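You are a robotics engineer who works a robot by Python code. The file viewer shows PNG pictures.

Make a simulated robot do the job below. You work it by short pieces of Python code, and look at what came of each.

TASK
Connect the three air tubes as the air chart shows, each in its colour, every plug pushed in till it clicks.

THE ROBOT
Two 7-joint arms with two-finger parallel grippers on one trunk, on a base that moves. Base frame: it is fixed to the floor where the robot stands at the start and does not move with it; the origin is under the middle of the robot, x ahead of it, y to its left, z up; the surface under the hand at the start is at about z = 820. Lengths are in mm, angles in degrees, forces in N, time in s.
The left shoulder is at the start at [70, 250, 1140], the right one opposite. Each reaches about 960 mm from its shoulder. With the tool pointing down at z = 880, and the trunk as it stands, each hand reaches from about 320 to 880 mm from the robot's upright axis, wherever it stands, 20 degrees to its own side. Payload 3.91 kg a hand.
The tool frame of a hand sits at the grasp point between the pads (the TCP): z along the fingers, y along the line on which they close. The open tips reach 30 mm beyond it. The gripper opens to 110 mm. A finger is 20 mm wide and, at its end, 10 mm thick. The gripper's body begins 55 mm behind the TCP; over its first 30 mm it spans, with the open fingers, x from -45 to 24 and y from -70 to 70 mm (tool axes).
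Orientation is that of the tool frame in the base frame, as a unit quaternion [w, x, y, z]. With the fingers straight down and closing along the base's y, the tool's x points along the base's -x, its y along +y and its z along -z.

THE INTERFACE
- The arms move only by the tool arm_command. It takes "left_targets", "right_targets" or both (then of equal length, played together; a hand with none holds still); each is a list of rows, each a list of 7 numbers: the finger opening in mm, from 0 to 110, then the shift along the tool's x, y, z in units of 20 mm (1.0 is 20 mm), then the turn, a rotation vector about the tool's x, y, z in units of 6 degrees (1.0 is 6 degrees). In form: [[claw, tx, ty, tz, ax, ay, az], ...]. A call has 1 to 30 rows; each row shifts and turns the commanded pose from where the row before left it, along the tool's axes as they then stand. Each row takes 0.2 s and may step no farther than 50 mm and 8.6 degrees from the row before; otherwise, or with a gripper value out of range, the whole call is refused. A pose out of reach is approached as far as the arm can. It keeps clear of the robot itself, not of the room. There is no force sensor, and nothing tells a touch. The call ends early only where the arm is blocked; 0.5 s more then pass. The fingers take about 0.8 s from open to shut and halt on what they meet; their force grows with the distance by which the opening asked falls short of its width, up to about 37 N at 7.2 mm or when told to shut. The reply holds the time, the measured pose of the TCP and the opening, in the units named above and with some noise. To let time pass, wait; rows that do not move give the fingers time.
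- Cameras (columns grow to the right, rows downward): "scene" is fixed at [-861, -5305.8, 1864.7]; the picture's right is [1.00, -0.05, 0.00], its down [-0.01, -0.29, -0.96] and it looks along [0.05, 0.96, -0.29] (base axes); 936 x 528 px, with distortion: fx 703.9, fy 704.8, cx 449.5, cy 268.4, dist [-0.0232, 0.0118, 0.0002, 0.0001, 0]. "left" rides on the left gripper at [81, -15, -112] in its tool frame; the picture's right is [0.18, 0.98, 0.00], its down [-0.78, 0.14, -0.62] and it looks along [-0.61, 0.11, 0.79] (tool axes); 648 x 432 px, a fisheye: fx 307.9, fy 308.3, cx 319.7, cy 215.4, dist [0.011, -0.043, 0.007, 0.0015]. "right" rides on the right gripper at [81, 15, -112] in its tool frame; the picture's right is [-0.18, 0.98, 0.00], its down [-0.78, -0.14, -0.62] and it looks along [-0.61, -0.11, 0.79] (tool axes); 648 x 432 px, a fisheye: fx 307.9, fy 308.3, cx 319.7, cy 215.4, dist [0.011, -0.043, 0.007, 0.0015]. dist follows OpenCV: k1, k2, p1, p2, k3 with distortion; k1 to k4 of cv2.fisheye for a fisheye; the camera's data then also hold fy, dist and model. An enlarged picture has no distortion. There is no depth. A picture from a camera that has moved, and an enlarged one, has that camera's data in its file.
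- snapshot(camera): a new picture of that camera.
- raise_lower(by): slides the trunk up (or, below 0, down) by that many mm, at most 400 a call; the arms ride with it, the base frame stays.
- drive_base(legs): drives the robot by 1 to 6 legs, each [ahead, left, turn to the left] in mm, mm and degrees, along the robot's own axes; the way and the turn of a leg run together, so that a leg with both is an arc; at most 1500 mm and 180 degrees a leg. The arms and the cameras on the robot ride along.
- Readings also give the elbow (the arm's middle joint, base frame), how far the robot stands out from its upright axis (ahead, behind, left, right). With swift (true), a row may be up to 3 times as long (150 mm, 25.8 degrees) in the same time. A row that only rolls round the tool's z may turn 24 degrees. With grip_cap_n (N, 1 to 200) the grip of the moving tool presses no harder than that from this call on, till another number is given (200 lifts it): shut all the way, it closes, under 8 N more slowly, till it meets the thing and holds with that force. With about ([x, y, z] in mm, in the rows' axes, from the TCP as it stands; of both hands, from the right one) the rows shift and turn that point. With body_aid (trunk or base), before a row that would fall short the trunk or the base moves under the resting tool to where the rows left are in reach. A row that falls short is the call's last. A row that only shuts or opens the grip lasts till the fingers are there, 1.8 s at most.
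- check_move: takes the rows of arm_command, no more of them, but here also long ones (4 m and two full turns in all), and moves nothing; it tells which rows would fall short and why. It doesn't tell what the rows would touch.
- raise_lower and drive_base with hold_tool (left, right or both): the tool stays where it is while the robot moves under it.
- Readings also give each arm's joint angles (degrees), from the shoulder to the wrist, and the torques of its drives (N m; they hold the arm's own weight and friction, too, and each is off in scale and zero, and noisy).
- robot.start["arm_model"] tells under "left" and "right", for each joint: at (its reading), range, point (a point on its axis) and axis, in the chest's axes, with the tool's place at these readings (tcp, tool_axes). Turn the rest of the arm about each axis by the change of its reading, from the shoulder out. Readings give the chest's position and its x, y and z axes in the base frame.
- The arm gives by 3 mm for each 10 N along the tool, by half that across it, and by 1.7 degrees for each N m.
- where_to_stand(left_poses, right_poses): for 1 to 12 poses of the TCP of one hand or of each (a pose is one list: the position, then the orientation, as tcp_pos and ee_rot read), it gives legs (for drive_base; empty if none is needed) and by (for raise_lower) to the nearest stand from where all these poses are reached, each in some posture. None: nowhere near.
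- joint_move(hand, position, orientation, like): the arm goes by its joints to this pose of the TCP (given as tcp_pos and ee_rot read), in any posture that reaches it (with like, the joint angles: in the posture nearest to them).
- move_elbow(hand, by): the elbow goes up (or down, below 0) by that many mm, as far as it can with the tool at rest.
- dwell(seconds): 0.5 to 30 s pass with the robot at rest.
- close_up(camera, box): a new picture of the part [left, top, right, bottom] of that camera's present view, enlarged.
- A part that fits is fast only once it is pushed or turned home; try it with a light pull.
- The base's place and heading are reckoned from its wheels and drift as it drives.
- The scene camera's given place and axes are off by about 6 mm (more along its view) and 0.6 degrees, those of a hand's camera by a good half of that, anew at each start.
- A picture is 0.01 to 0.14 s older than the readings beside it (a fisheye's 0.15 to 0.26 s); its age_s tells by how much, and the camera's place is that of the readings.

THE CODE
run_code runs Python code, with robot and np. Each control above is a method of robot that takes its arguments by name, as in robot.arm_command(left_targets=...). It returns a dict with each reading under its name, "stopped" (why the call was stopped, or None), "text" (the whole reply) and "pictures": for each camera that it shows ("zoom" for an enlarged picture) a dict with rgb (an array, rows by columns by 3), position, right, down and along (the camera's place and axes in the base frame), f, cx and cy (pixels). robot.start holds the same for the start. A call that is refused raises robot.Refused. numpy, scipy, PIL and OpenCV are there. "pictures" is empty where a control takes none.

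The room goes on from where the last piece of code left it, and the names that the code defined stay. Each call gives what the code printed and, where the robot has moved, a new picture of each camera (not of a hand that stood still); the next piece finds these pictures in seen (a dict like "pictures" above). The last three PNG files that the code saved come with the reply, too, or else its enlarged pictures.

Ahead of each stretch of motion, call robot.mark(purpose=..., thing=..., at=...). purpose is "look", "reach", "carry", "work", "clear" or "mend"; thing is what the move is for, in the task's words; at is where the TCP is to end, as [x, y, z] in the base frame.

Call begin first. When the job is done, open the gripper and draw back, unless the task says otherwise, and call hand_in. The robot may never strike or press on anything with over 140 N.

Request:
begin()

```text
The code runs in /workdir/runs/start0.
time: 0.0
left_tcp_pos: [366.0, 549.5, 1207.3]
left_ee_rot: [-0.001, 0.0, 1.0, 0.0]
left_width: 110.1
left_joint angles: [26.3, 118.1, -7.3, 107.2, 120.8, -101.3, 11.9]
left_joint torques: [4.64, 17.92, 8.91, -3.66, -0.07, 0.08, 0.28]
left_elbow: [4.6, 606.3, 1313.9]
right_tcp_pos: [576.5, 12.3, 1134.0]
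right_ee_rot: [-0.001, 0.0, 1.0, -0.001]
right_width: 109.8
right_joint angles: [95.7, 11.8, -69.4, 84.4, -86.3, 112.0, -105.6]
right_joint torques: [36.65, 0.43, 6.5, 0.33, -0.02, 0.07, -0.26]
right_elbow: [463.1, -313.3, 1185.3]
trunk travel left (down, up): [-575.0, 365.0]
robot x, y, heading: [2.1, 5.3, 0.0]
stands out: [626.0, 290.0, 684.0, 389.0]
chest position: [3.2, 2.3, 1139.3]
chest axes: [[1.0, 0.0, -0.003], [0.0, 1.0, -0.0018], [0.003, 0.0018, 1.0]]
at 0 s; pictures: scene, right, left
```

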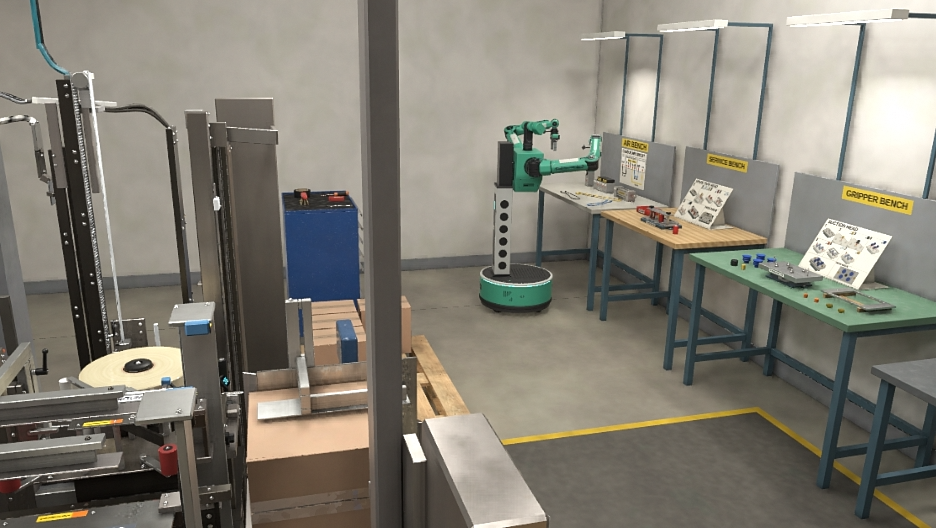

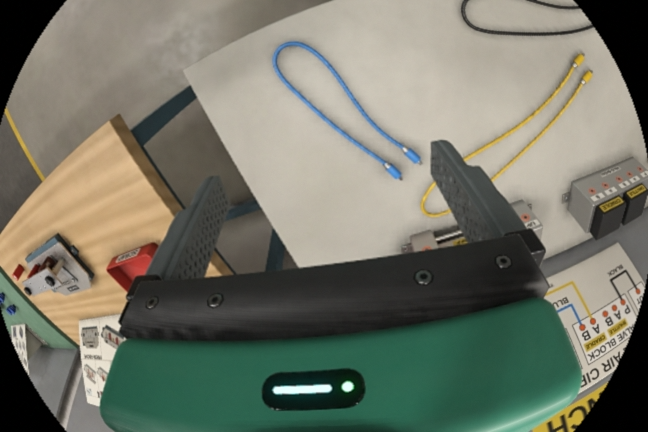

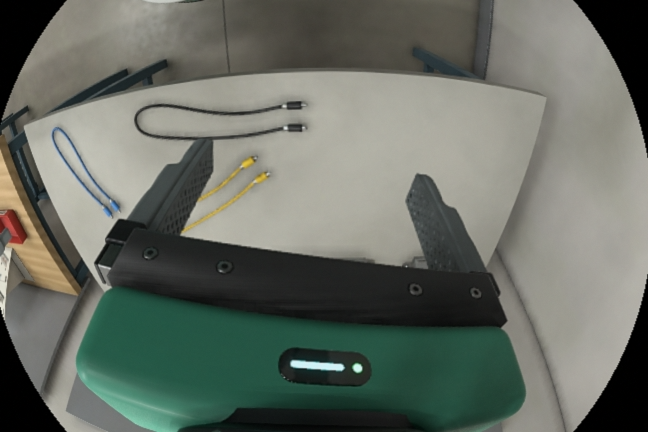

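```python
import json
s=robot.start
for k,v in s.items():
    if k not in('pictures','text'): print(k, v if k!='arm_model' else json.dumps(v))
for c,p in s['pictures'].items():
    print(c,{k:v for k,v in p.items() if k!='rgb'})
from PIL import Image
def save(p,name): Image.fromarray(np.asarray(p['rgb']).astype('uint8')).save(name)
r=robot.close_up(camera='scene',box=[590,125,690,195]); z1=r['pictures']['zoom']; save(z1,'z1.png')
print({k:v for k,v in z1.items() if k!='rgb'}, z1['rgb'].shape)
r=robot.close_up(camera='scene',box=[530,125,680,225]); z2=r['pictures']['zoom']; save(z2,'z2.png')
r=robot.close_up(camera='right',box=[510,230,648,400]); z3=r['pictures']['zoom']; save(z3,'z3.png')
```

```text
stopped None
time 0.0
left_tcp_pos [366.0, 549.5, 1207.3]
left_ee_rot [-0.001, 0.0, 1.0, 0.0]
left_width 110.1
left_joint angles [26.3, 118.1, -7.3, 107.2, 120.8, -101.3, 11.9]
left_joint torques [4.64, 17.92, 8.91, -3.66, -0.07, 0.08, 0.28]
left_elbow [4.6, 606.3, 1313.9]
right_tcp_pos [576.5, 12.3, 1134.0]
right_ee_rot [-0.001, 0.0, 1.0, -0.001]
right_width 109.8
right_joint angles [95.7, 11.8, -69.4, 84.4, -86.3, 112.0, -105.6]
right_joint torques [36.65, 0.43, 6.5, 0.33, -0.02, 0.07, -0.26]
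right_elbow [463.1, -313.3, 1185.3]
trunk travel left (down, up) [-575.0, 365.0]
robot x, y, heading [2.1, 5.3, 0.0]
stands out [626.0, 290.0, 684.0, 389.0]
chest position [3.2, 2.3, 1139.3]
chest axes [[1.0, 0.0, -0.003], [0.0, 1.0, -0.0018], [0.003, 0.0018, 1.0]]
arm_model {"left": {"at": [26.3, 118.14, -7.34, 107.17, 120.84, -101.35, 11.88], "range": [[-66.0, 170.0], [-23.0, 147.0], [-147.0, 147.0], [2.0, 144.0], [-164.0, 164.0], [-115.0, 115.0], [-172.0, 172.0]], "point": [[66.5, 172.3, 0.8], [66.5, 247.9, 1.0], [41.3, 353.7, 51.8], [1.2, 601.6, 177.3], [116.2, 594.7, 211.2], [357.3, 543.6, 261.8], [357.6, 543.8, 206.8]], "axis": [[0.0, -1.0, -0.0018], [0.8951, -0.0008, 0.4458], [0.2102, -0.8811, -0.4237], [0.2755, 0.4692, -0.839], [-0.9583, 0.203, -0.2011], [-0.2064, -0.9784, -0.004], [-0.0052, -0.003, 1.0]], "slides": [false, false, false, false, false, false, false], "tcp": [358.3, 544.2, 71.8], "tool_axes": [[-1.0, 0.0007, -0.0052], [0.0007, 1.0, 0.003], [0.0052, 0.003, -1.0]]}, "right": {"at": [95.72, 11.77, -69.44, 84.44, -86.31, 112.03, -105.61], "range": [[-66.0, 170.0], [-23.0, 147.0], [-147.0, 147.0], [2.0, 144.0], [-164.0, 164.0], [-115.0, 115.0], [-172.0, 172.0]], "point": [[66.5, -176.5, 0.2], [66.5, -252.1, 0.1], [183.4, -276.6, 12.1], [459.1, -315.4, 47.5], [507.5, -215.6, 93.6], [569.8, 8.7, 188.9], [570.1, 8.9, 133.9]], "axis": [[0.0, -1.0, -0.0018], [0.1027, 0.0018, -0.9947], [0.9738, -0.2042, 0.1001], [-0.1674, -0.3454, 0.9234], [0.2476, 0.8919, 0.3785], [-0.9631, 0.2691, -0.0043], [0.0051, 0.0024, -1.0]], "slides": [false, false, false, false, false, false, false], "tcp": [570.8, 9.2, -1.1], "tool_axes": [[-1.0, 0.0001, -0.0051], [0.0001, 1.0, 0.0024], [0.0051, 0.0024, -1.0]]}}
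scene {'position': array([ -861. , -5305.8,  1864.7]), 'right': array([ 0.9989, -0.0479,  0.    ]), 'down': array([-0.0137, -0.2864, -0.958 ]), 'along': array([ 0.0459,  0.9569, -0.2868]), 'f': 703.9, 'cx': 449.5, 'cy': 268.4, 'fy': 704.8, 'dist': array([-0.0232,  0.0118,  0.0002,  0.0001,  0.    ]), 'model': 'radial', 'age_s': 0.077}
right {'position': array([ 498. ,   27.8, 1247.5]), 'right': array([ 0.1777,  0.9841, -0.    ]), 'down': array([ 0.7757, -0.1401,  0.6154]), 'along': array([ 0.6055, -0.1095, -0.7882]), 'f': 307.9, 'cx': 319.7, 'cy': 215.4, 'fy': 308.3, 'dist': array([ 0.011 , -0.043 ,  0.007 ,  0.0015]), 'model': 'fisheye', 'age_s': 0.242}
left {'position': array([ 283.7,  534.6, 1318.9]), 'right': array([-1.763e-01,  9.843e-01, -1.000e-04]), 'down': array([0.7765, 0.1392, 0.6146]), 'along': array([ 0.605 ,  0.1083, -0.7888]), 'f': 307.9, 'cx': 319.7, 'cy': 215.4, 'fy': 308.3, 'dist': array([ 0.011 , -0.043 ,  0.007 ,  0.0015]), 'model': 'fisheye', 'age_s': 0.208}
{'position': array([ -861. , -5305.8,  1864.7]), 'right': array([ 0.9989, -0.0479,  0.    ]), 'down': array([-0.0137, -0.2864, -0.958 ]), 'along': array([ 0.0459,  0.9569, -0.2868]), 'f': 5259.6, 'cx': -958.9, 'cy': 1074.0, 'age_s': 0.077} (526, 936, 3)
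at 0 s; pictures: z1.png, z2.png, z3.png
```

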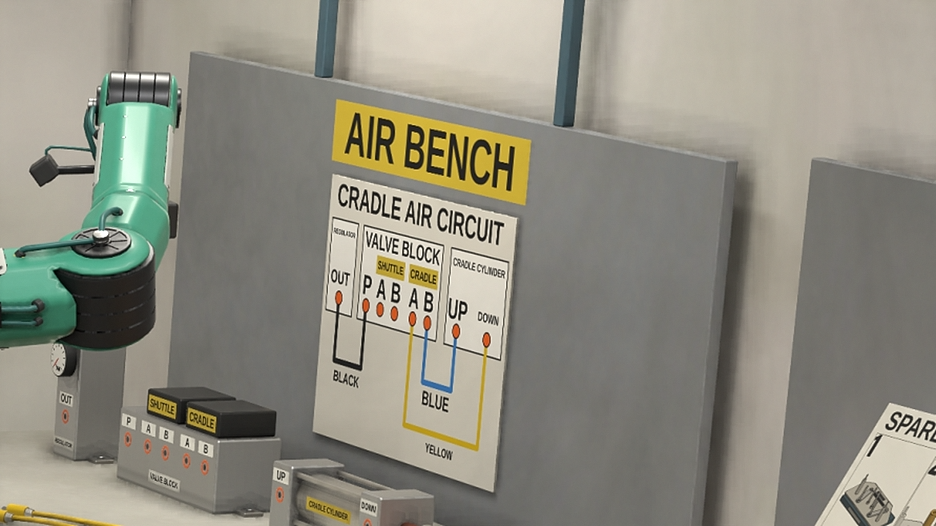

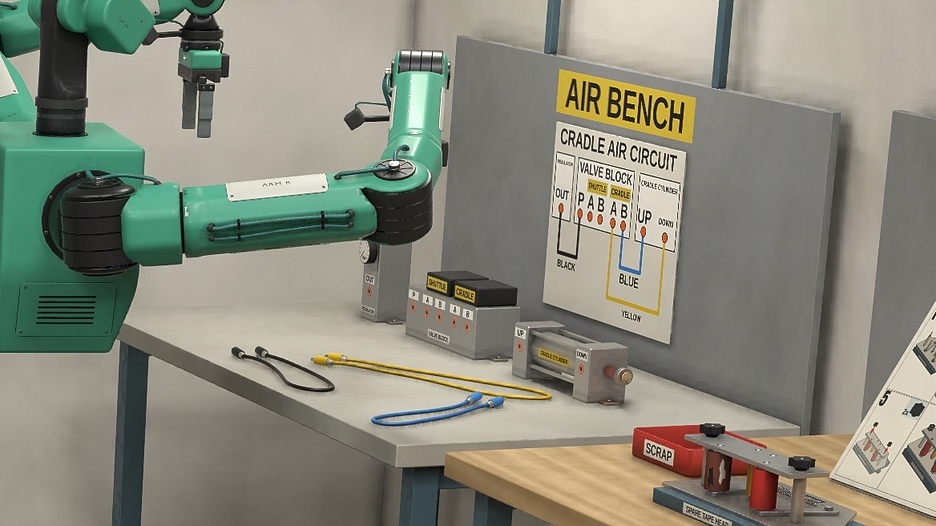

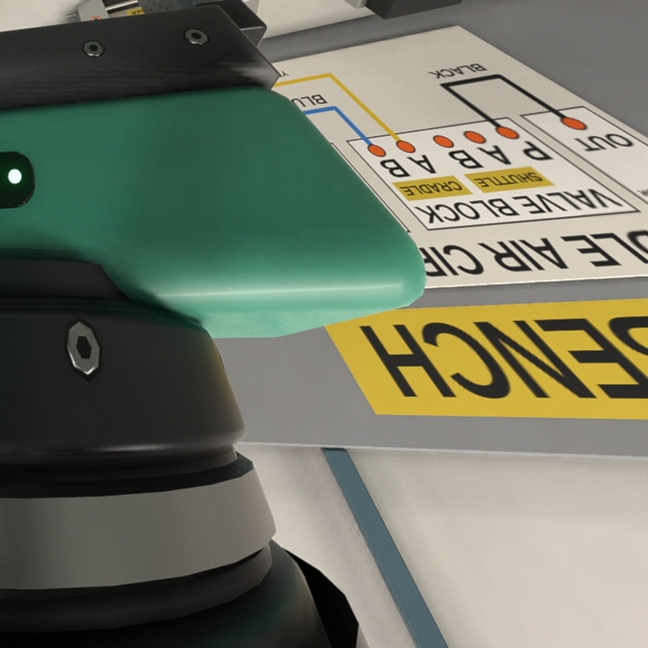

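```python
Z={}
def cu(cam,box,name):
    r=robot.close_up(camera=cam,box=box); z=r['pictures']['zoom']; save(z,name+'.png'); Z[name]=z
    print(name,z['rgb'].shape,z['f'],z['cx'],z['cy'])
    return z
cu('scene',[585,160,645,200],'s1')
cu('scene',[555,180,625,210],'s2')
cu('scene',[615,140,655,185],'s3')
```

```text
s1 (526, 936, 3) 9234.8 -1707.4 1423.1
s2 (526, 936, 3) 9375.9 -1405.8 1240.9
s3 (526, 936, 3) 8199.1 -1697.3 1497.4
at 0 s; pictures: s1.png, s2.png, s3.png
```

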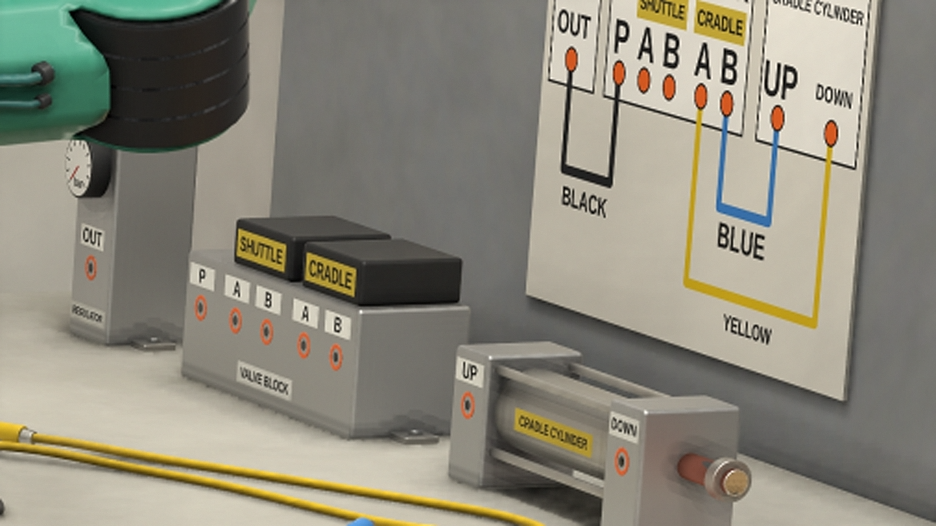

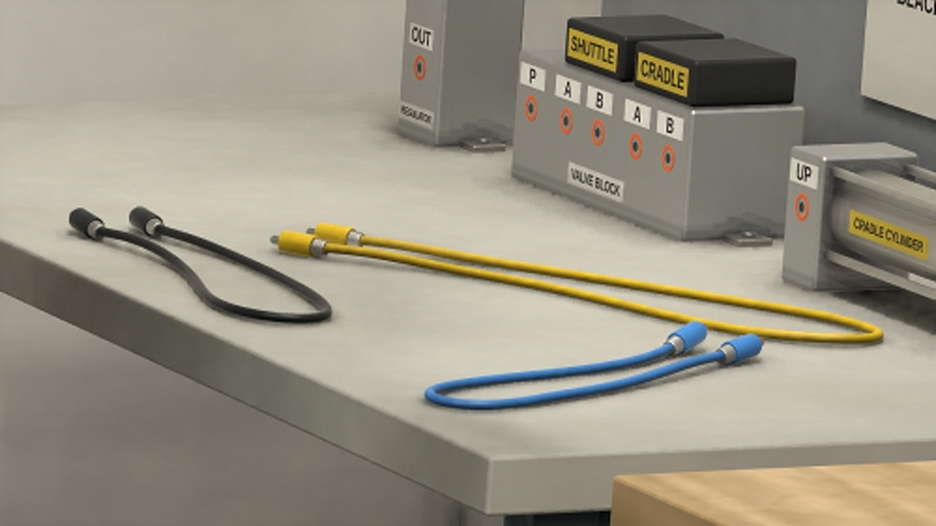

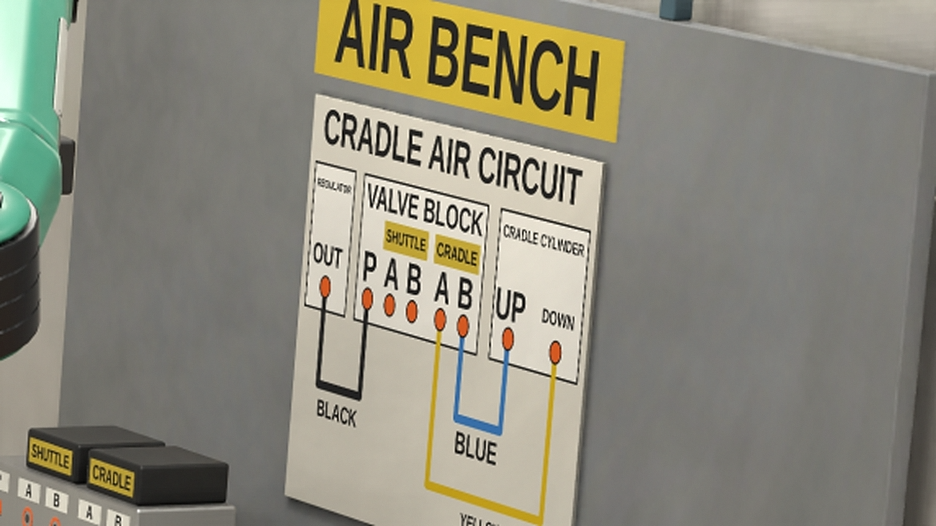

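```python
cu('right',[365,125,445,195],'r1')
cu('right',[540,140,648,250],'r2')
cu('left',[230,85,330,195],'l1')
```

```text
r1 (648, 648, 3) 2187.6 -324.6 747.1
r2 (648, 648, 3) 275.0 58.1 589.6
l1 (648, 648, 3) 1626.0 554.8 755.4
at 0 s; pictures: r1.png, r2.png, l1.png
```

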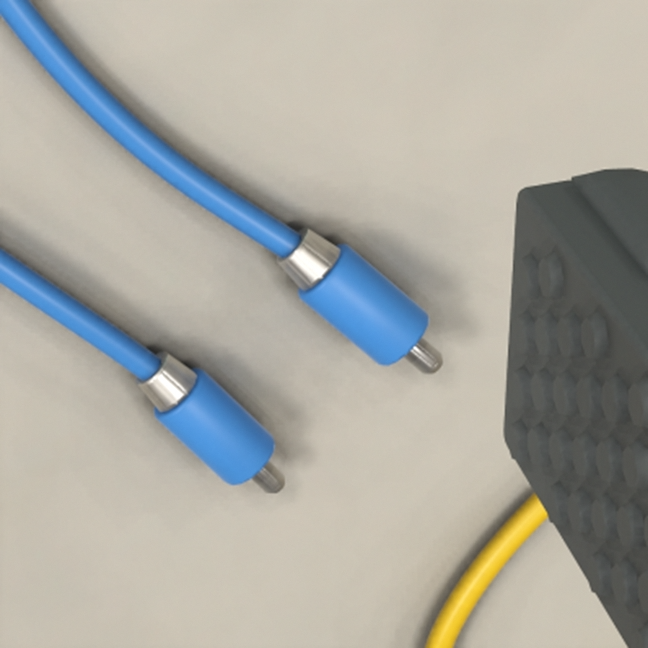

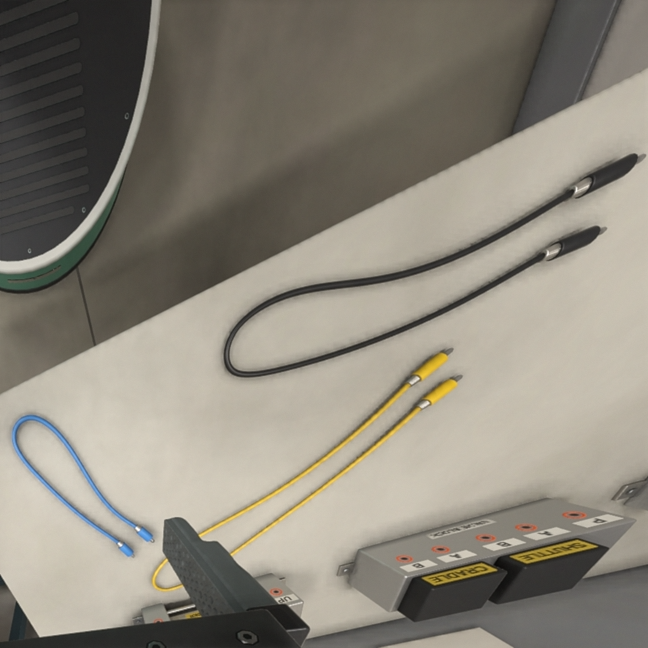

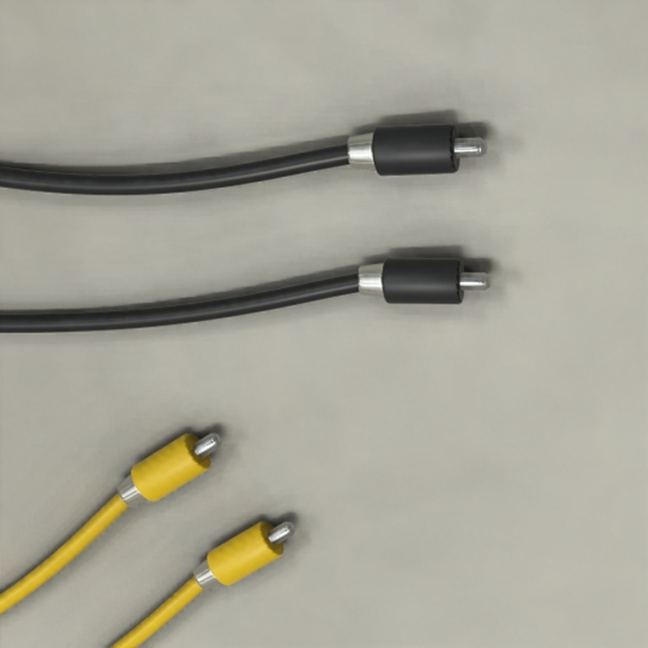

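```python
import cv2
from scipy.spatial.transform import Rotation as Rot
np.set_printoptions(precision=2,suppress=True,linewidth=160)
def ray(p,u,v):
    fy=p.get('fy',p['f'])
    x=(u-p['cx'])/p['f']; y=(v-p['cy'])/fy
    m=p.get('model')
    if m=='fisheye':
        td=np.hypot(x,y); k=p['dist']; t=td
        for _ in range(20):
            t=t-(t*(1+k[0]*t**2+k[1]*t**4+k[2]*t**6+k[3]*t**8)-td)/(1+3*k[0]*t**2+5*k[1]*t**4+7*k[2]*t**6+9*k[3]*t**8)
        s=np.sin(t)/max(td,1e-9); d=np.array([x*s,y*s,np.cos(t)])
    elif m=='radial':
        K=np.array([[p['f'],0,p['cx']],[0,fy,p['cy']],[0,0,1]])
        q=cv2.undistortPoints(np.array([[[u,v]]],float),K,np.array(p['dist']))[0,0]; d=np.array([q[0],q[1],1])
    else: d=np.array([x,y,1.])
    w=d[0]*np.array(p['right'])+d[1]*np.array(p['down'])+d[2]*np.array(p['along'])
    return np.array(p['position'],float),w/np.linalg.norm(w)
def proj(p,P):
    q=np.array(P,float)-p['position']; c=np.array([q@p['right'],q@p['down'],q@p['along']])
    fy=p.get('fy',p['f'])
    if p.get('model')=='fisheye':
        r=np.hypot(c[0],c[1]); t=np.arctan2(r,c[2]); k=p['dist']
        td=t*(1+k[0]*t**2+k[1]*t**4+k[2]*t**6+k[3]*t**8)
        return np.array([p['cx']+p['f']*td*c[0]/r,p['cy']+fy*td*c[1]/r])
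    x,y=c[0]/c[2],c[1]/c[2]
    if p.get('model')=='radial':
        k=p['dist']; r2=x*x+y*y; g=1+k[0]*r2+k[1]*r2*r2; x*=g;y*=g
    return np.array([p['cx']+p['f']*x,p['cy']+fy*y])
def onz(p,u,v,z):
    o,d=ray(p,u,v); return o+d*(z-o[2])/d[2]
def tri(obs):
    A=np.zeros((3,3));b=np.zeros(3);R=[]
    for p,u,v in obs:
        o,d=ray(p,u,v); M=np.eye(3)-np.outer(d,d); A+=M;b+=M@o;R.append((o,M))
    X=np.linalg.solve(A,b); return X,[round(float(np.linalg.norm(M@(X-o))),1) for o,M in R]
for n in Z: print(n,{k:v for k,v in Z[n].items() if k!='rgb'})
print('black1 tip',tri([(Z['l1'],486,147),(Z['r2'],645,155)]))
print('black2 tip',tri([(Z['l1'],490,281),(Z['r2'],606,229)]))
print('y1 tip',tri([(Z['l1'],218,438),(Z['r2'],452,349)]))
print('y2 tip',tri([(Z['l1'],293,526),(Z['r2'],462,377)]))
for n,a,b in [('P',(531,108),(574,517)),('SA',(566,121),(525,527)),('SB',(598,132),(485,538)),('CA',(635,146),(440,550)),('CB',(668,158),(404,558)),('UP',(802,207),(276,592))]:
    print(n,tri([(Z['s2'],*a),(Z['r2'],*b)]))
print('y1 tip',tri([(Z['s2'],271,239),(Z['r2'],452,349),(Z['l1'],218,438)]))
for n,z,pts in [('b1','r1',[(437,368),(408,345),(320,267),(291,243)]),('b2','r1',[(279,488),(255,465),(175,389),(150,365)]),('k1','l1',[(486,147),(456,148),(373,150),(349,151)]),('k2','l1',[(490,281),(460,281),(383,279),(359,278)]),('y1','l1',[(218,438),(197,451),(139,483),(123,494)]),('y2','l1',[(293,526),(272,538),(214,568),(198,578)])]:
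    print(n,[onz(Z[z],u,v,828) for u,v in pts])
```

```text
s1 {'position': array([ -861. , -5305.8,  1864.7]), 'right': array([ 1.  , -0.05,  0.  ]), 'down': array([-0.01, -0.29, -0.96]), 'along': array([ 0.05,  0.96, -0.29]), 'f': 9234.8, 'cx': -1707.4, 'cy': 1423.1, 'age_s': 0.077}
s2 {'position': array([ -861. , -5305.8,  1864.7]), 'right': array([ 1.  , -0.05,  0.  ]), 'down': array([-0.01, -0.29, -0.96]), 'along': array([ 0.05,  0.96, -0.29]), 'f': 9375.9, 'cx': -1405.8, 'cy': 1240.9, 'age_s': 0.077}
s3 {'position': array([ -861. , -5305.8,  1864.7]), 'right': array([ 1.  , -0.05,  0.  ]), 'down': array([-0.01, -0.29, -0.96]), 'along': array([ 0.05,  0.96, -0.29]), 'f': 8199.1, 'cx': -1697.3, 'cy': 1497.4, 'age_s': 0.077}
r1 {'position': array([ 498. ,   27.8, 1247.5]), 'right': array([ 0.18,  0.98, -0.  ]), 'down': array([ 0.78, -0.14,  0.62]), 'along': array([ 0.61, -0.11, -0.79]), 'f': 2187.6, 'cx': -324.6, 'cy': 747.1, 'age_s': 0.242}
r2 {'position': array([ 498. ,   27.8, 1247.5]), 'right': array([ 0.18,  0.98, -0.  ]), 'down': array([ 0.78, -0.14,  0.62]), 'along': array([ 0.61, -0.11, -0.79]), 'f': 275.0, 'cx': 58.1, 'cy': 589.6, 'age_s': 0.242}
l1 {'position': array([ 283.7,  534.6, 1318.9]), 'right': array([-0.18,  0.98, -0.  ]), 'down': array([0.78, 0.14, 0.61]), 'along': array([ 0.6 ,  0.11, -0.79]), 'f': 1626.0, 'cx': 554.8, 'cy': 755.4, 'age_s': 0.208}
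black1 tip (array([439.14, 542.48, 836.22]), [2.9, 2.9])
black2 tip (array([479.87, 549.99, 835.89]), [3.8, 3.8])
y1 tip (array([550.78, 469.86, 832.28]), [4.3, 4.3])
y2 tip (array([580.47, 497.07, 832.98]), [5.4, 5.4])
P (array([766.33, 797.14, 819.76]), [51.4, 51.4])
SA (array([768.81, 723.35, 825.41]), [50.1, 50.1])
SB (array([773.68, 662.76, 831.12]), [50.6, 50.6])
CA (array([779.56, 595.15, 836.46]), [51.2, 51.2])
CB (array([785.29, 542.91, 838.68]), [50.0, 50.0])
UP (array([813.19, 346.54, 848.15]), [50.1, 50.1])
y1 tip (array([529.38, 482.47, 801.8 ]), [60.3, 32.1, 33.1])
b1 [array([747.84, 148.46, 828.  ]), array([741.15, 142.21, 828.  ]), array([719.56, 123.77, 828.  ]), array([713.05, 117.89, 828.  ])]
b2 [array([772.11, 114.82, 828.  ]), array([765.18, 109.66, 828.  ]), array([742.97,  93.01, 828.  ]), array([736.19,  87.97, 828.  ])]
k1 [array([438.82, 541.62, 828.  ]), array([440.67, 532.91, 828.  ]), array([445.59, 508.75, 828.  ]), array([447.14, 501.77, 828.  ])]
k2 [array([479.16, 549.03, 828.  ]), array([480.81, 539.82, 828.  ]), array([484.41, 516.11, 828.  ]), array([485.4 , 508.72, 828.  ])]
y1 [array([548.36, 468.29, 828.  ]), array([554.41, 461.63, 828.  ]), array([569.96, 442.82, 828.  ]), array([575.16, 437.55, 828.  ])]
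y2 [array([577.42, 495.45, 828.  ]), array([583.46, 488.66, 828.  ]), array([599.19, 469.47, 828.  ]), array([604.32, 464.12, 828.  ])]
at 0 s; pictures: none, as the robot has not moved
```

```python
for n,b in [('P',(574,517)),('SA',(525,527)),('SB',(485,538)),('CA',(440,550)),('CB',(404,558)),('UP',(276,592))]:
    print(n,onz(Z['r2'],*b,872))
print('edge',onz(Z['r2'],0,396,820),onz(Z['r2'],648,68,820))
L=robot.start['pictures']['left'];R_=robot.start['pictures']['right']
print('left cam corners',onz(L,545,97,820),onz(L,25,124,820),onz(L,300,70,820),onz(R_,184,71,820))
cu('right',[560,150,648,240],'r3')
cu('right',[395,185,555,265],'r4')
cu('left',[330,220,480,290],'l2')
```

```text
P [787.95 728.37 872.  ]
SA [793.54 672.27 872.  ]
SB [803.75 628.02 872.  ]
CA [815.15 574.82 872.  ]
CB [821.46 528.12 872.  ]
UP [859.23 348.72 872.  ]
edge [505.65 -48.77 820.  ] [392.05 523.46 820.  ]
left cam corners [298.98 986.21 820.  ] [ 513.77 -161.85  820.  ] [383.59 520.6  820.  ] [ 531.92 -177.29  820.  ]
r3 (648, 648, 3) 282.5 42.1 605.6
r4 (648, 648, 3) 884.9 -220.8 287.9
l2 (648, 648, 3) 1170.7 -39.4 155.4
at 0 s; pictures: r3.png, r4.png, l2.png
```

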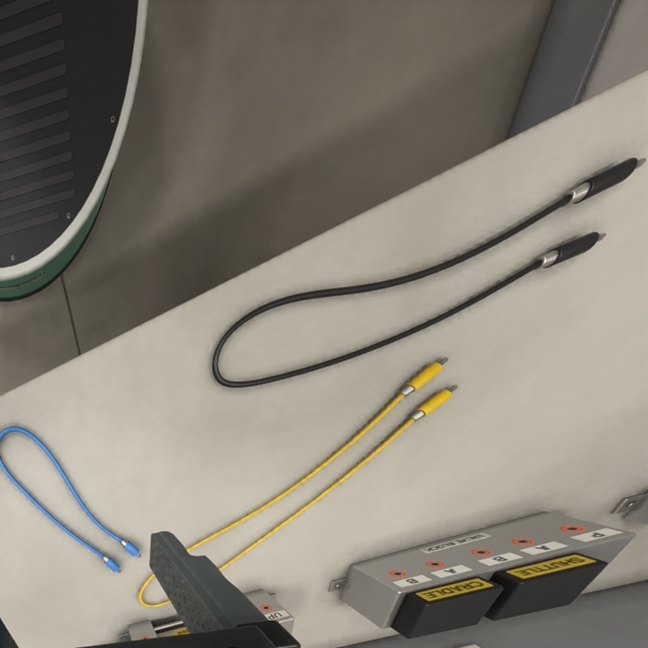

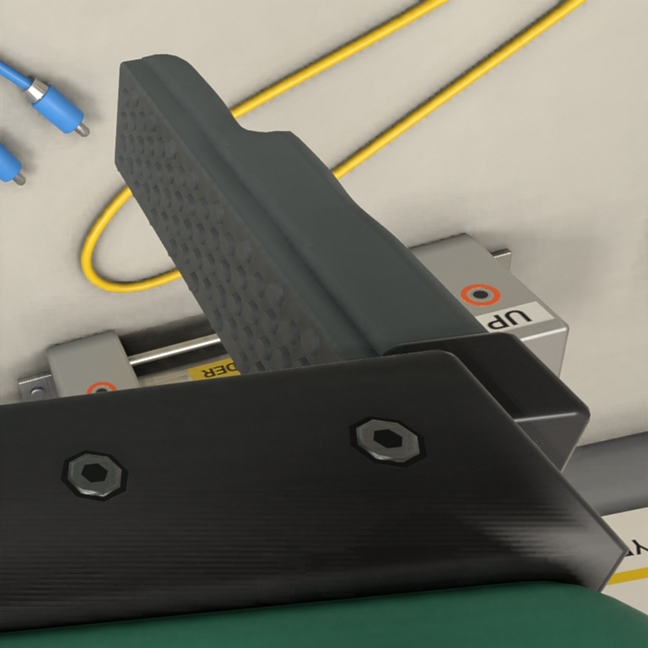

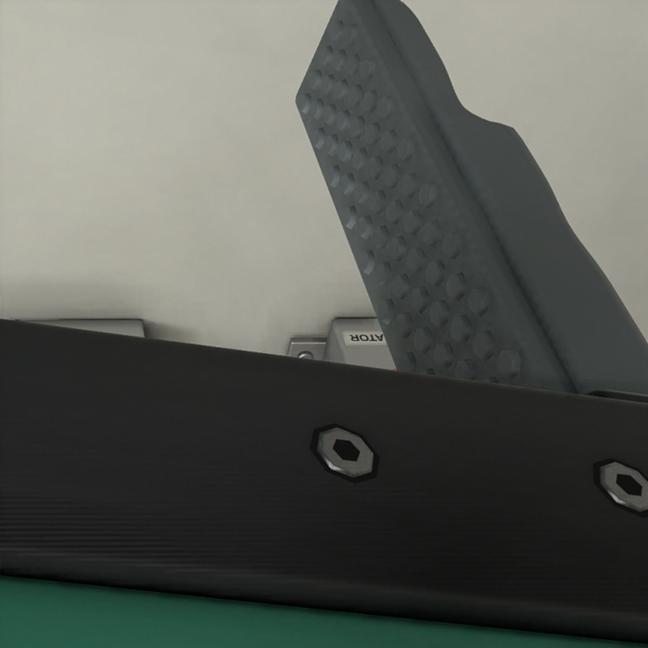

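```python
A0=np.radians(10.6); U=np.array([np.cos(A0),np.sin(A0),0]); V=np.array([-np.sin(A0),np.cos(A0),0]); ZZ=np.array([0,0,1.])
def B(p): p=np.array(p,float); return np.array([p@U,p@V,p[2]])
def W(u,v,z): return u*U+v*V+z*ZZ
print('DOWN',B(onz(Z['r4'],101,391,872)),'UP',B(onz(Z['r4'],481,295,872)))
print('cyl bottom', B(onz(Z['r4'],467,235,820)),B(onz(Z['r4'],47,345,820)),B(onz(Z['r4'],117,329,820)))
print('reg bottom',B(onz(Z['l2'],335,318,820)),B(onz(Z['l2'],378,318,820)),'valve bottom',B(onz(Z['l2'],143,320,820)),B(onz(Z['l2'],15,319,820)))
print('OUT ring',B(onz(Z['l2'],396,371,866)))
print('valve bottom r',B(onz(Z['r2'],358,551,820)),B(onz(Z['r2'],548,498,820)))
print('wall',B(onz(L,479,5,0)),B(onz(L,474,70,0)),'bench corner',B(onz(L,545,97,820)),B(onz(L,497,250,820)))
for i in range(4):
    r=robot.snapshot(camera='left'); print({k:v for k,v in r.items() if k not in('pictures','text')}); print(r['pictures']['left']['position'],np.array(r['pictures']['left']['along'])*1000)
print(r['text'])
cu('scene',[470,180,650,330],'s4')
```

```text
DOWN [908.74 -18.06 872.  ] UP [908.36 184.99 872.  ]
cyl bottom [913.03 207.35 820.  ] [911.67 -38.16 820.  ] [913.9    5.92 820.  ]
reg bottom [892.54 696.06 820.  ] [892.74 722.11 820.  ] valve bottom [893.37 579.91 820.  ] [891.91 502.24 820.  ]
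OUT ring [888.49 718.59 866.  ]
valve bottom r [914.75 346.11 820.  ] [909.25 598.31 820.  ]
wall [ 260.43 1161.55    0.  ] [ 577.21 1169.78    0.  ] bench corner [475.29 914.38 820.  ] [882.77 928.   820.  ]
{'stopped': None, 'taken': ''}
[ 283.7  534.6 1318.9] [ 605.   108.3 -788.8]
{'stopped': None, 'taken': ''}
[ 283.7  534.6 1318.9] [ 605.   108.3 -788.8]
{'stopped': None, 'taken': ''}
[ 283.7  534.6 1318.9] [ 605.   108.3 -788.8]
{'stopped': None, 'taken': ''}
[ 283.7  534.6 1318.9] [ 605.   108.3 -788.8]
taken
s4 (526, 936, 3) 2465.7 80.0 309.9
at 0 s; pictures: s4.png
```

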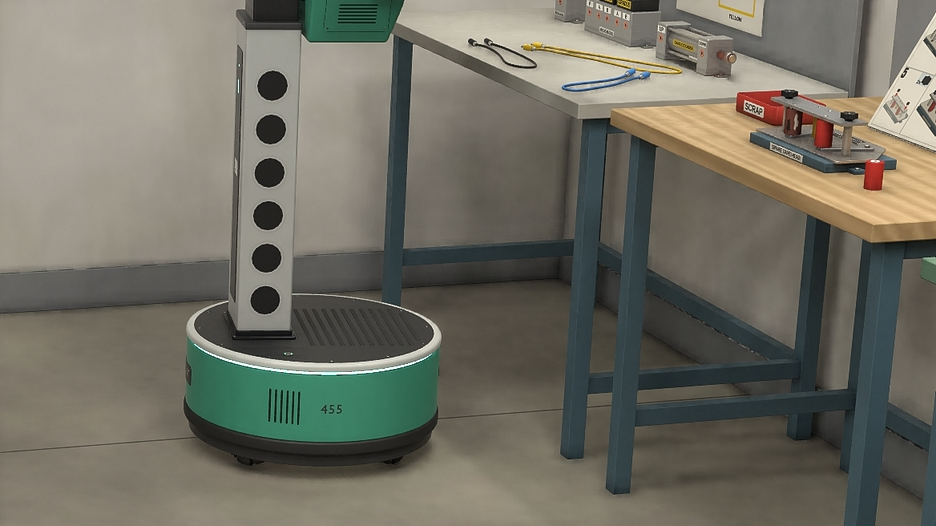

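```python
from scipy.optimize import least_squares
AM=robot.start['arm_model']
def fk(h,q):
    m=AM[h]; R=np.eye(3); t=np.zeros(3); pts=[]
    for i in range(7):
        a=np.array(m['axis'][i]);a/=np.linalg.norm(a); p=np.array(m['point'][i]); pts.append(R@p+t)
        Ri=Rot.from_rotvec(a*np.radians(q[i]-m['at'][i])).as_matrix()
        t=R@(p-Ri@p)+t; R=R@Ri
    return R@np.array(m['tcp'])+t, R@np.array(m['tool_axes']).T, np.array(pts)
def ik(h,p,R,q0,w=0.02):
    rg=np.array(AM[h]['range'])
    def f(q):
        a,b,_=fk(h,q); return np.r_[a-p,Rot.from_matrix(R.T@b).as_rotvec()*300,w*(q-q0)]
    s=least_squares(f,np.clip(q0,rg[:,0]+4,rg[:,1]-4),bounds=(rg[:,0]+3,rg[:,1]-3)); return s.x,np.linalg.norm(s.fun[:6])
def ori(psi,th):
    psi=np.radians(psi);th=np.radians(th); d=np.array([np.cos(psi),np.sin(psi),0])
    z=np.sin(th)*d-np.cos(th)*ZZ; x=-(np.cos(th)*d+np.sin(th)*ZZ); return np.c_[x,np.cross(z,x),z]
def q2R(q): return Rot.from_quat([q[1],q[2],q[3],q[0]]).as_matrix()
def R2q(R): q=Rot.from_matrix(R).as_quat(); return [q[3],q[0],q[1],q[2]]
# finger pad corners in the tool frame
for h,z,pts,yy in [('right','r4',[(121,62),(115,165)],55),('left','l2',[(341,0),(296,98)],55)]:
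    Rt=q2R(s[h+'_ee_rot']); pt=np.array(s[h+'_tcp_pos'])
    print(h,'cam in tool',Rt.T@(Z[z]['position']-pt))
    for u,v in pts:
        o,d=ray(Z[z],u,v); o=Rt.T@(o-pt); d=Rt.T@d; print(o+d*(yy-o[1])/d[1])
u0,v0=130,290
def test(h,seq):
    q=np.array(AM[h]['at'],float)
    for n,u,v,z,psi,th in seq:
        R=ori(psi,th); p=np.array([u-u0,v-v0,z-1139.])-R[:,2]*24
        q,e=ik(h,p,R,q); el=fk(h,q)[2][3]
        print(h,n,np.round(q),round(e,1),'elbow',np.round(el+[u0,v0,1139]))
test('left',[('k1',531,431,827,90,37),('OUT',885,722,872,0,37),('k2',571,430,827,90,25),('P',885,571,872,0,25),('y1',636,341,827,119,20),('CA',885,415,872,0,20)])
test('right',[('b1',742,-4,827,29,22),('CB',885,368,872,0,22),('b2',760,-39,827,26,22),('UP',885,185,872,0,22),('y2',669,362,827,119,22),('DOWN',885,-18,872,0,22)])
cu('scene',[530,125,575,155],'s5')
```

```text
right cam in tool [  78.73   15.27 -113.37]
[17.13 55.    8.25]
[-0.26 55.    8.11]
left cam in tool [  82.52  -14.9  -111.44]
[ 6.36 55.   36.93]
[-11.91  55.    37.66]
left k1 [-63. 144.  49. 129.  93. -80. 169.] 149.2 elbow [ 498.  761. 1281.]
left OUT [-63. 136.  28.  85.  85. -21.  49.] 0.0 elbow [ 468.  807. 1260.]
left k2 [-63. 144.  48. 126.  92. -72. 169.] 112.2 elbow [ 498.  761. 1280.]
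left P [-63. 144.  37.  90.  92. -36.  52.] 38.3 elbow [ 498.  763. 1277.]
left y1 [-63. 144.  49. 112. 114. -63. 169.] 191.5 elbow [ 498.  761. 1280.]
left CA [-63. 144.  48.  99.  89. -42.  62.] 126.9 elbow [ 498.  761. 1280.]
right b1 [  70.   59.  -81.  106. -110.   64. -160.] 0.0 elbow [ 404. -296. 1065.]
right CB [  80.   -1.  -84.   57. -120.   78. -120.] 0.0 elbow [ 591.   65. 1075.]
right b2 [  72.   61.  -84.  102. -107.   62. -163.] 0.0 elbow [ 400. -301. 1076.]
right UP [  80.   23.  -85.   77. -117.   76. -124.] 0.0 elbow [ 568. -100. 1078.]
right y2 [ 116.   -1. -144.  108. -111.    7. -169.] 115.3 elbow [ 562.   60. 1302.]
right DOWN [ 114.   31. -144.   80.  -75.   39. -139.] 0.0 elbow [ 522. -158. 1265.]
s5 (526, 936, 3) 10698.8 -1099.6 2214.9
at 0 s; pictures: s5.png
```

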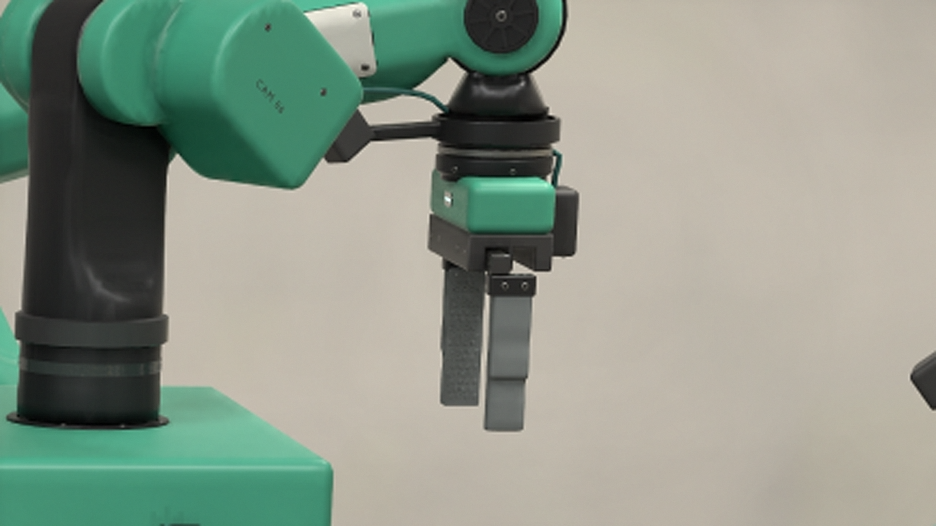

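```python
def rows_between(poses,w):
    out=[]
    for (p0,R0),(p1,R1) in zip(poses[:-1],poses[1:]):
        out.append([float(w),*(R0.T@(p1-p0)/20),*(np.degrees(Rot.from_matrix(R0.T@R1).as_rotvec())/6)])
    return [[float(x) for x in r] for r in out]
def chk(h,seq,u0,v0,dz=0):
    P=[(np.array(s[h+'_tcp_pos']),q2R(s[h+'_ee_rot']))]
    for n,u,v,z,psi,th in seq:
        R=ori(psi,th); P.append((np.array([u-u0,v-v0,z-dz])-R[:,2]*24,R))
    r=robot.check_move(**{h+'_targets':rows_between(P,40)}); print(h,u0,v0,dz,r['text'])
    return r
SL=[('k1',531,431,900,90,37),('k1',531,431,827,90,37),('OUT',840,722,872,0,37),('OUT',885,722,872,0,37),('k2',571,430,900,90,25),('k2',571,430,827,90,25),('P',885,571,872,0,25),('y1',636,341,827,119,20),('CA',885,415,872,0,20)]
SR=[('b1',742,-4,900,29,22),('b1',742,-4,827,29,22),('CB',885,368,872,0,22),('b2',760,-39,827,26,22),('UP',885,185,872,0,22)]
for a in [(130,290,0),(130,200,0),(130,150,100),(100,200,100)]:
    r=chk('left',SL,*a); chk('right',SR,*a)
print(r)
```

```text
left 130 290 0 left hand would fall short: row 1, 2, 3, 5, 6, 7, 8, 9 (row 1: joint 1, 2 at its end (1 is at the shoulder); short by 98.0 mm and 18.0 degrees; another posture of the arm reaches the last pose; with body_aid the robot looks for a place from which the rows are in reach)
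right 130 290 0 every row is in reach
left 130 200 0 left hand would fall short: row 1, 2, 3, 5, 6, 7, 8, 9 (row 1: joint 2, 7 at its end (1 is at the shoulder); short by 42.0 mm and 9.0 degrees; another posture of the arm reaches the last pose; with body_aid the robot looks for a place from which the rows are in reach)
right 130 200 0 every row is in reach
left 130 150 100 left hand would fall short: row 1, 2, 3, 4, 5, 6, 7, 8, 9 (row 1: joint 1, 7 at its end (1 is at the shoulder); short by 53.0 mm and 11.0 degrees; another posture of the arm reaches the last pose; with body_aid the robot looks for a place from which the rows are in reach)
right 130 150 100 right hand would fall short: row 3 (row 3: joint 2 at its end (1 is at the shoulder); short by 25.0 mm and 2.0 degrees; another posture of the arm reaches the last pose; with body_aid the robot looks for a place from which the rows are in reach)
left 100 200 100 left hand would fall short: row 1, 2, 3, 4, 5, 6, 7, 8, 9 (row 1: joint 1, 2 at its end (1 is at the shoulder); short by 78.0 mm and 14.0 degrees; another posture of the arm reaches the last pose; with body_aid the robot looks for a place from which the rows are in reach)
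right 100 200 100 right hand would fall short: row 3 (row 3: joint 2 at its end (1 is at the shoulder); short by 12.0 mm and 1.0 degrees; another posture of the arm reaches the last pose; with body_aid the robot looks for a place from which the rows are in reach)
{'stopped': None, 'text': 'left hand would fall short: row 1, 2, 3, 4, 5, 6, 7, 8, 9 (row 1: joint 1, 2 at its end (1 is at the shoulder); short by 78.0 mm and 14.0 degrees; another posture of the arm reaches the last pose; with body_aid the robot looks for a place from which the rows are in reach)', 'left hand would fall short': 'row 1, 2, 3, 4, 5, 6, 7, 8, 9 (row 1: joint 1, 2 at its end (1 is at the shoulder); short by 78.0 mm and 14.0 degrees; another posture of the arm reaches the last pose; with body_aid the robot looks for a place from which the rows are in reach)', 'pictures': {}}
at 0 s; pictures: scene
```

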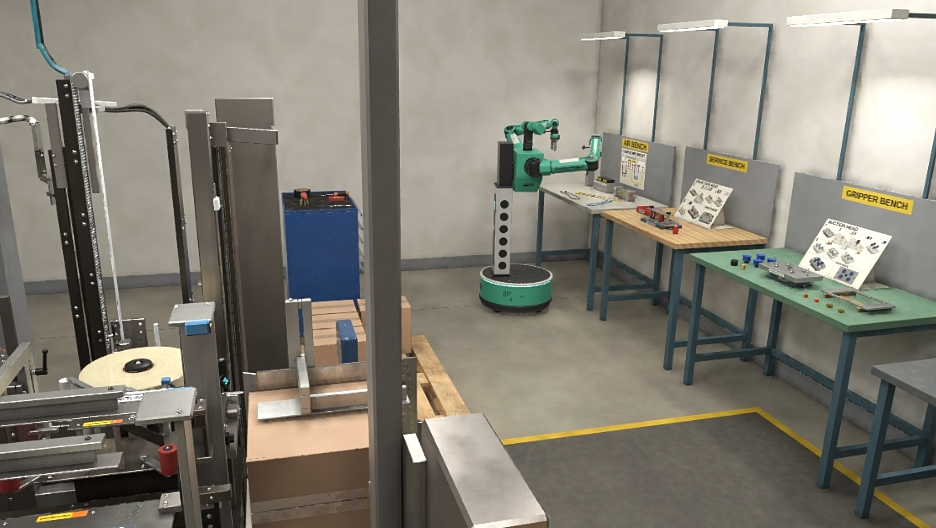

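```python
rng=np.random.default_rng(0)
def ikm(h,p,R,q0,wm=6.):
    rg=np.array(AM[h]['range']); mid=rg.mean(1); hr=(rg[:,1]-rg[:,0])/2
    def f(q):
        a,b,_=fk(h,q); return np.r_[a-p,Rot.from_matrix(R.T@b).as_rotvec()*300,0.2*((q-mid)/hr)**4*wm/6]
    s_=least_squares(f,np.clip(q0,rg[:,0]+2,rg[:,1]-2),bounds=(rg[:,0]+1,rg[:,1]-1),max_nfev=60); q=s_.x
    return q,np.linalg.norm(s_.fun[:6]),np.min(np.minimum(q-rg[:,0],rg[:,1]-q))
def allik(h,u,v,z,psi,th,u0,v0,dz=0,n=14):
    R=ori(psi,th); p=np.array([u-u0,v-v0,z-1139.-dz])-R[:,2]*24; rg=np.array(AM[h]['range']); out=[]
    for i in range(n):
        q,e,m=ikm(h,p,R,rng.uniform(rg[:,0],rg[:,1]))
        if e<1 and not any(np.abs(q-o[0]).max()<25 for o in out): out.append((q,m,fk(h,q)[2][3]+[u0,v0,1139+dz]))
    return out
import time;t0=time.time()
for st in [(130,200,0),(130,200,100)]:
  print(st)
  for n,*a in [('k1',531,431,827,90,37),('OUT',885,722,872,0,37),('y1',636,341,827,119,20)]:
    for q,m,el in allik('left',*a,*st): print(n,np.round(q),round(m),np.round(el))
print(time.time()-t0)
```

```text
(130, 200, 0)
k1 [  88.   33. -113.  125. -102.  108.    5.] 7 [ 542.  651. 1124.]
OUT [108.   1. 135.  76. 103.  43.  89.] 12 [ 581.  471. 1251.]
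OUT [ 51.  55. -42.  76.  59. -61.  12.] 54 [ 391.  769. 1001.]
OUT [  53.   57.  -46.   76. -119.   60. -167.] 5 [ 391.  774. 1011.]
OUT [-59. 145.   3.  76.   4.   9. 141.] 2 [ 489.  674. 1295.]
OUT [  39.   25.   10.   76. -156.   84.  165.] 7 [442. 620. 875.]
y1 [ 81.  29. -95. 102. -95. 102.  13.] 13 [ 552.  624. 1081.]
(130, 200, 100)
k1 [  -4.  -17.  -12.  117.  -59. -112.   77.] 3 [189. 330. 857.]
k1 [  92.   21. -135.  117. -104.   87.   10.] 12 [ 575.  580. 1239.]
k1 [  -4.  -17.  -12.  117.  120.  112. -103.] 3 [189. 327. 858.]
OUT [ 40.  49. -35.  70.  53. -55.   7.] 60 [ 386.  741. 1044.]
OUT [ 65.  -8.  81.  70. 149.  70. 112.] 15 [ 559.  410. 1073.]
OUT [ 33.  26.   7.  70.  28. -71. -15.] 44 [411. 624. 951.]
OUT [ 86.  -5. 116.  70. 127.  54.  93.] 18 [ 595.  429. 1203.]
OUT [  33.   26.    6.   70. -152.   71.  166.] 6 [410. 627. 952.]
OUT [  71.   58.  -91.   70. -107.   35. -159.] 13 [ 412.  778. 1168.]
OUT [  93.   54. -129.   70.  -92.   21. -154.] 18 [ 446.  761. 1242.]
OUT [ 69.  58. -87.  70.  72. -36.  20.] 60 [ 409.  778. 1159.]
y1 [  78.   26. -106.   96.  -99.   89.   12.] 26 [ 557.  604. 1160.]
21.1079843044281
at 0 s; pictures: none, as the robot has not moved
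```

```python
PRE={}
for h in AM:
    m=AM[h]; a=np.array(m['axis'],float); a/=np.linalg.norm(a,axis=1)[:,None]
    K=[np.array([[0,-x[2],x[1]],[x[2],0,-x[0]],[-x[1],x[0],0]]) for x in a]
    PRE[h]=(a,np.array(m['point'],float),K,[k@k for k in K],np.array(m['at']),np.array(m['tcp']),np.array(m['tool_axes']).T,np.array(m['range']))
I3=np.eye(3)
def fkJ(h,q):
    a,p,K,K2,at,tcp,TA,rg=PRE[h]; R=I3; t=np.zeros(3); P=np.zeros((7,3)); Ax=np.zeros((7,3)); d=np.radians(q-at)
    for i in range(7):
        P[i]=R@p[i]+t; Ax[i]=R@a[i]; Ri=I3+np.sin(d[i])*K[i]+(1-np.cos(d[i]))*K2[i]; t=R@(p[i]-Ri@p[i])+t; R=R@Ri
    x=R@tcp+t; return x,R@TA,np.r_[np.cross(Ax,x-P).T,Ax.T*300],P
def track(h,p,R,q,it=25):
    rg=PRE[h][7]; q=np.array(q,float)
    for k in range(it):
        x,Rx,J,P=fkJ(h,q); e=np.r_[p-x,cv2.Rodrigues(R@Rx.T)[0].ravel()*300]
        Jp=J.T@np.linalg.inv(J@J.T+25*np.eye(6)); dq=np.degrees(Jp@e)
        if k<it-4:
            g=np.exp(-(q-rg[:,0])/15)-np.exp(-(rg[:,1]-q)/15); n=np.linalg.svd(J)[2][-1]; dq=dq+n*np.clip(30*(n@g),-4,4)
        dq*=min(1,15/np.abs(dq).max()); q=np.clip(q+dq,rg[:,0],rg[:,1])
    x,Rx,J,P=fkJ(h,q); e=np.linalg.norm(np.r_[p-x,cv2.Rodrigues(R@Rx.T)[0].ravel()*300])
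    return q,e,np.min(np.minimum(q-rg[:,0],rg[:,1]-q)),P[3]
def simseq(h,seq,q,u0,v0,dz,pr=False):
    worst=99;prev=None
    for n,*a in seq:
        a=np.array(a,float)
        for f in ([1] if prev is None else [.33,.66,1]):
            b=a if prev is None else prev+(a-prev)*f
            R=ori(b[3],b[4]); p=np.array([b[0]-u0,b[1]-v0,b[2]-1139.-dz])-R[:,2]*24
            q,e,m,el=track(h,p,R,q,40 if prev is None else 12); worst=min(worst,m if e<2 else -e)
        if pr: print(n,np.round(q),round(e,1),np.round(el+[u0,v0,1139+dz]))
        prev=a
    return round(worst)
BK=[('k1',531,431,827,90,28),('OUT',885,722,872,0,28),('k2',571,430,827,90,12),('P',885,571,872,0,12)]
Y1=[('y1',636,341,827,119,12),('CA',885,415,872,0,12)]
Y2=[('y2',669,362,827,119,12),('DOWN',885,-18,872,0,12)]
BL=[('b1',742,-4,827,29,12),('CB',885,368,872,0,12),('b2',760,-39,827,26,12),('UP',885,185,872,0,12)]
qLp=[88,30,-115,115,-100,95,5.];qLn=[70,50,-90,115,80,-95,150.];qRp=[70,59,-81,106,-110,64,-160.];qRn=[80,20,-81,90,80,-90,0.]
t0=time.time()
print('u0 v0 dz | L+ black, y1, y2 | L- black, y1,y2 | R+ blue | R- blue,y1,y2')
for u0 in (120,190):
  for v0 in (60,140,220,300,360):
    for dz in (0,100):
        a=(u0,v0,dz)
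        print(a,'|',simseq('left',BK,qLp,*a),simseq('left',Y1,qLp,*a),simseq('left',Y2,qLp,*a),'|',simseq('left',BK,qLn,*a),simseq('left',Y1,qLn,*a),simseq('left',Y2,qLn,*a),'|',simseq('right',BL,qRp,*a),'|',simseq('right',BL,qRn,*a),simseq('right',Y1,qRn,*a),simseq('right',Y2,qRn,*a))
print(time.time()-t0)
```

```text
u0 v0 dz | L+ black, y1, y2 | L- black, y1,y2 | R+ blue | R- blue,y1,y2
code10:20: RuntimeWarning: divide by zero encountered in scalar divide
  dq*=min(1,15/np.abs(dq).max()); q=np.clip(q+dq,rg[:,0],rg[:,1])
(120, 60, 0) | -120 19 17 | 13 -27 0 | -254 | -256 -306 -10
(120, 60, 100) | -156 18 13 | 15 5 7 | -1080 | -1302 -323 -57
(120, 140, 0) | -30 27 -62 | 1 -71 -62 | -521 | -1338 -239 13
(120, 140, 100) | -48 27 -58 | 7 2 -58 | -170 | -173 -203 12
(120, 220, 0) | 9 32 -205 | -48 -107 -206 | -18 | -19 -162 25
(120, 220, 100) | 9 34 -157 | 0 -22 -186 | -1082 | -1415 -134 24
(120, 300, 0) | 23 32 -309 | -88 -133 -310 | 6 | 18 9 36
(120, 300, 100) | 24 34 -303 | -29 -50 -311 | 6 | 15 3 35
(120, 360, 0) | 26 31 -370 | -93 -144 -370 | -11 | 27 20 41
(120, 360, 100) | 25 31 -402 | -47 -56 -408 | -14 | 25 17 43
(190, 60, 0) | -72 23 24 | 4 -58 -31 | -698 | -1327 -344 3
(190, 60, 100) | -92 28 23 | 11 2 5 | -1110 | -1400 -357 2
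(190, 140, 0) | 2 24 12 | -34 -109 -78 | -44 | -45 -106 16
(190, 140, 100) | 1 31 10 | 2 -23 1 | -119 | -121 -254 15
(190, 220, 0) | 9 29 -65 | -102 -151 -120 | 13 | 14 5 27
(190, 220, 100) | 17 34 -58 | -38 -64 -55 | 11 | 11 2 27
(190, 300, 0) | 15 33 -296 | -143 -180 -296 | 13 | 26 19 39
(190, 300, 100) | 22 34 -318 | -80 -95 -319 | 14 | 24 17 38
(190, 360, 0) | 20 32 -276 | -160 -193 -276 | 4 | 34 28 37
(190, 360, 100) | 24 32 -394 | -99 -96 -398 | 5 | 33 26 42
12.11087441444397
at 0 s; pictures: none, as the robot has not moved
```

```python
robot.mark(purpose='reach',thing='air tubes',at=[float(x) for x in W(524,854,1207)])
r=robot.drive_base(legs=[[128,319,10.6]])
print(r['text']); last=r
```

```text
time: 2.3
left_tcp_pos: [362.5, 931.5, 1209.3]
left_ee_rot: [0.0, -0.088, 0.996, 0.001]
left_width: 110.1
left_joint angles: [26.2, 118.2, -7.2, 107.2, 120.9, -101.4, 12.0]
left_joint torques: [3.9, 16.51, 8.33, -3.91, -0.14, 0.15, 0.27]
left_elbow: [-4.0, 924.3, 1318.4]
right_tcp_pos: [668.3, 441.7, 1135.7]
right_ee_rot: [-0.001, -0.089, 0.996, -0.001]
right_width: 109.8
right_joint angles: [95.7, 11.9, -69.4, 84.5, -86.2, 112.1, -105.6]
right_joint torques: [37.92, -0.03, 6.64, 0.9, -0.03, -0.24, -0.16]
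right_elbow: [611.7, 101.1, 1186.5]
trunk travel left (down, up): [-575.0, 365.0]
robot x, y, heading: [103.4, 328.5, 9.9]
stands out: [626.0, 290.0, 682.0, 392.0]
chest position: [102.6, 329.0, 1140.0]
chest axes: [[0.9842, 0.1772, -0.0025], [-0.1772, 0.9842, -0.0001], [0.0024, 0.0006, 1.0]]
at 2 s; pictures: scene, right, left
```

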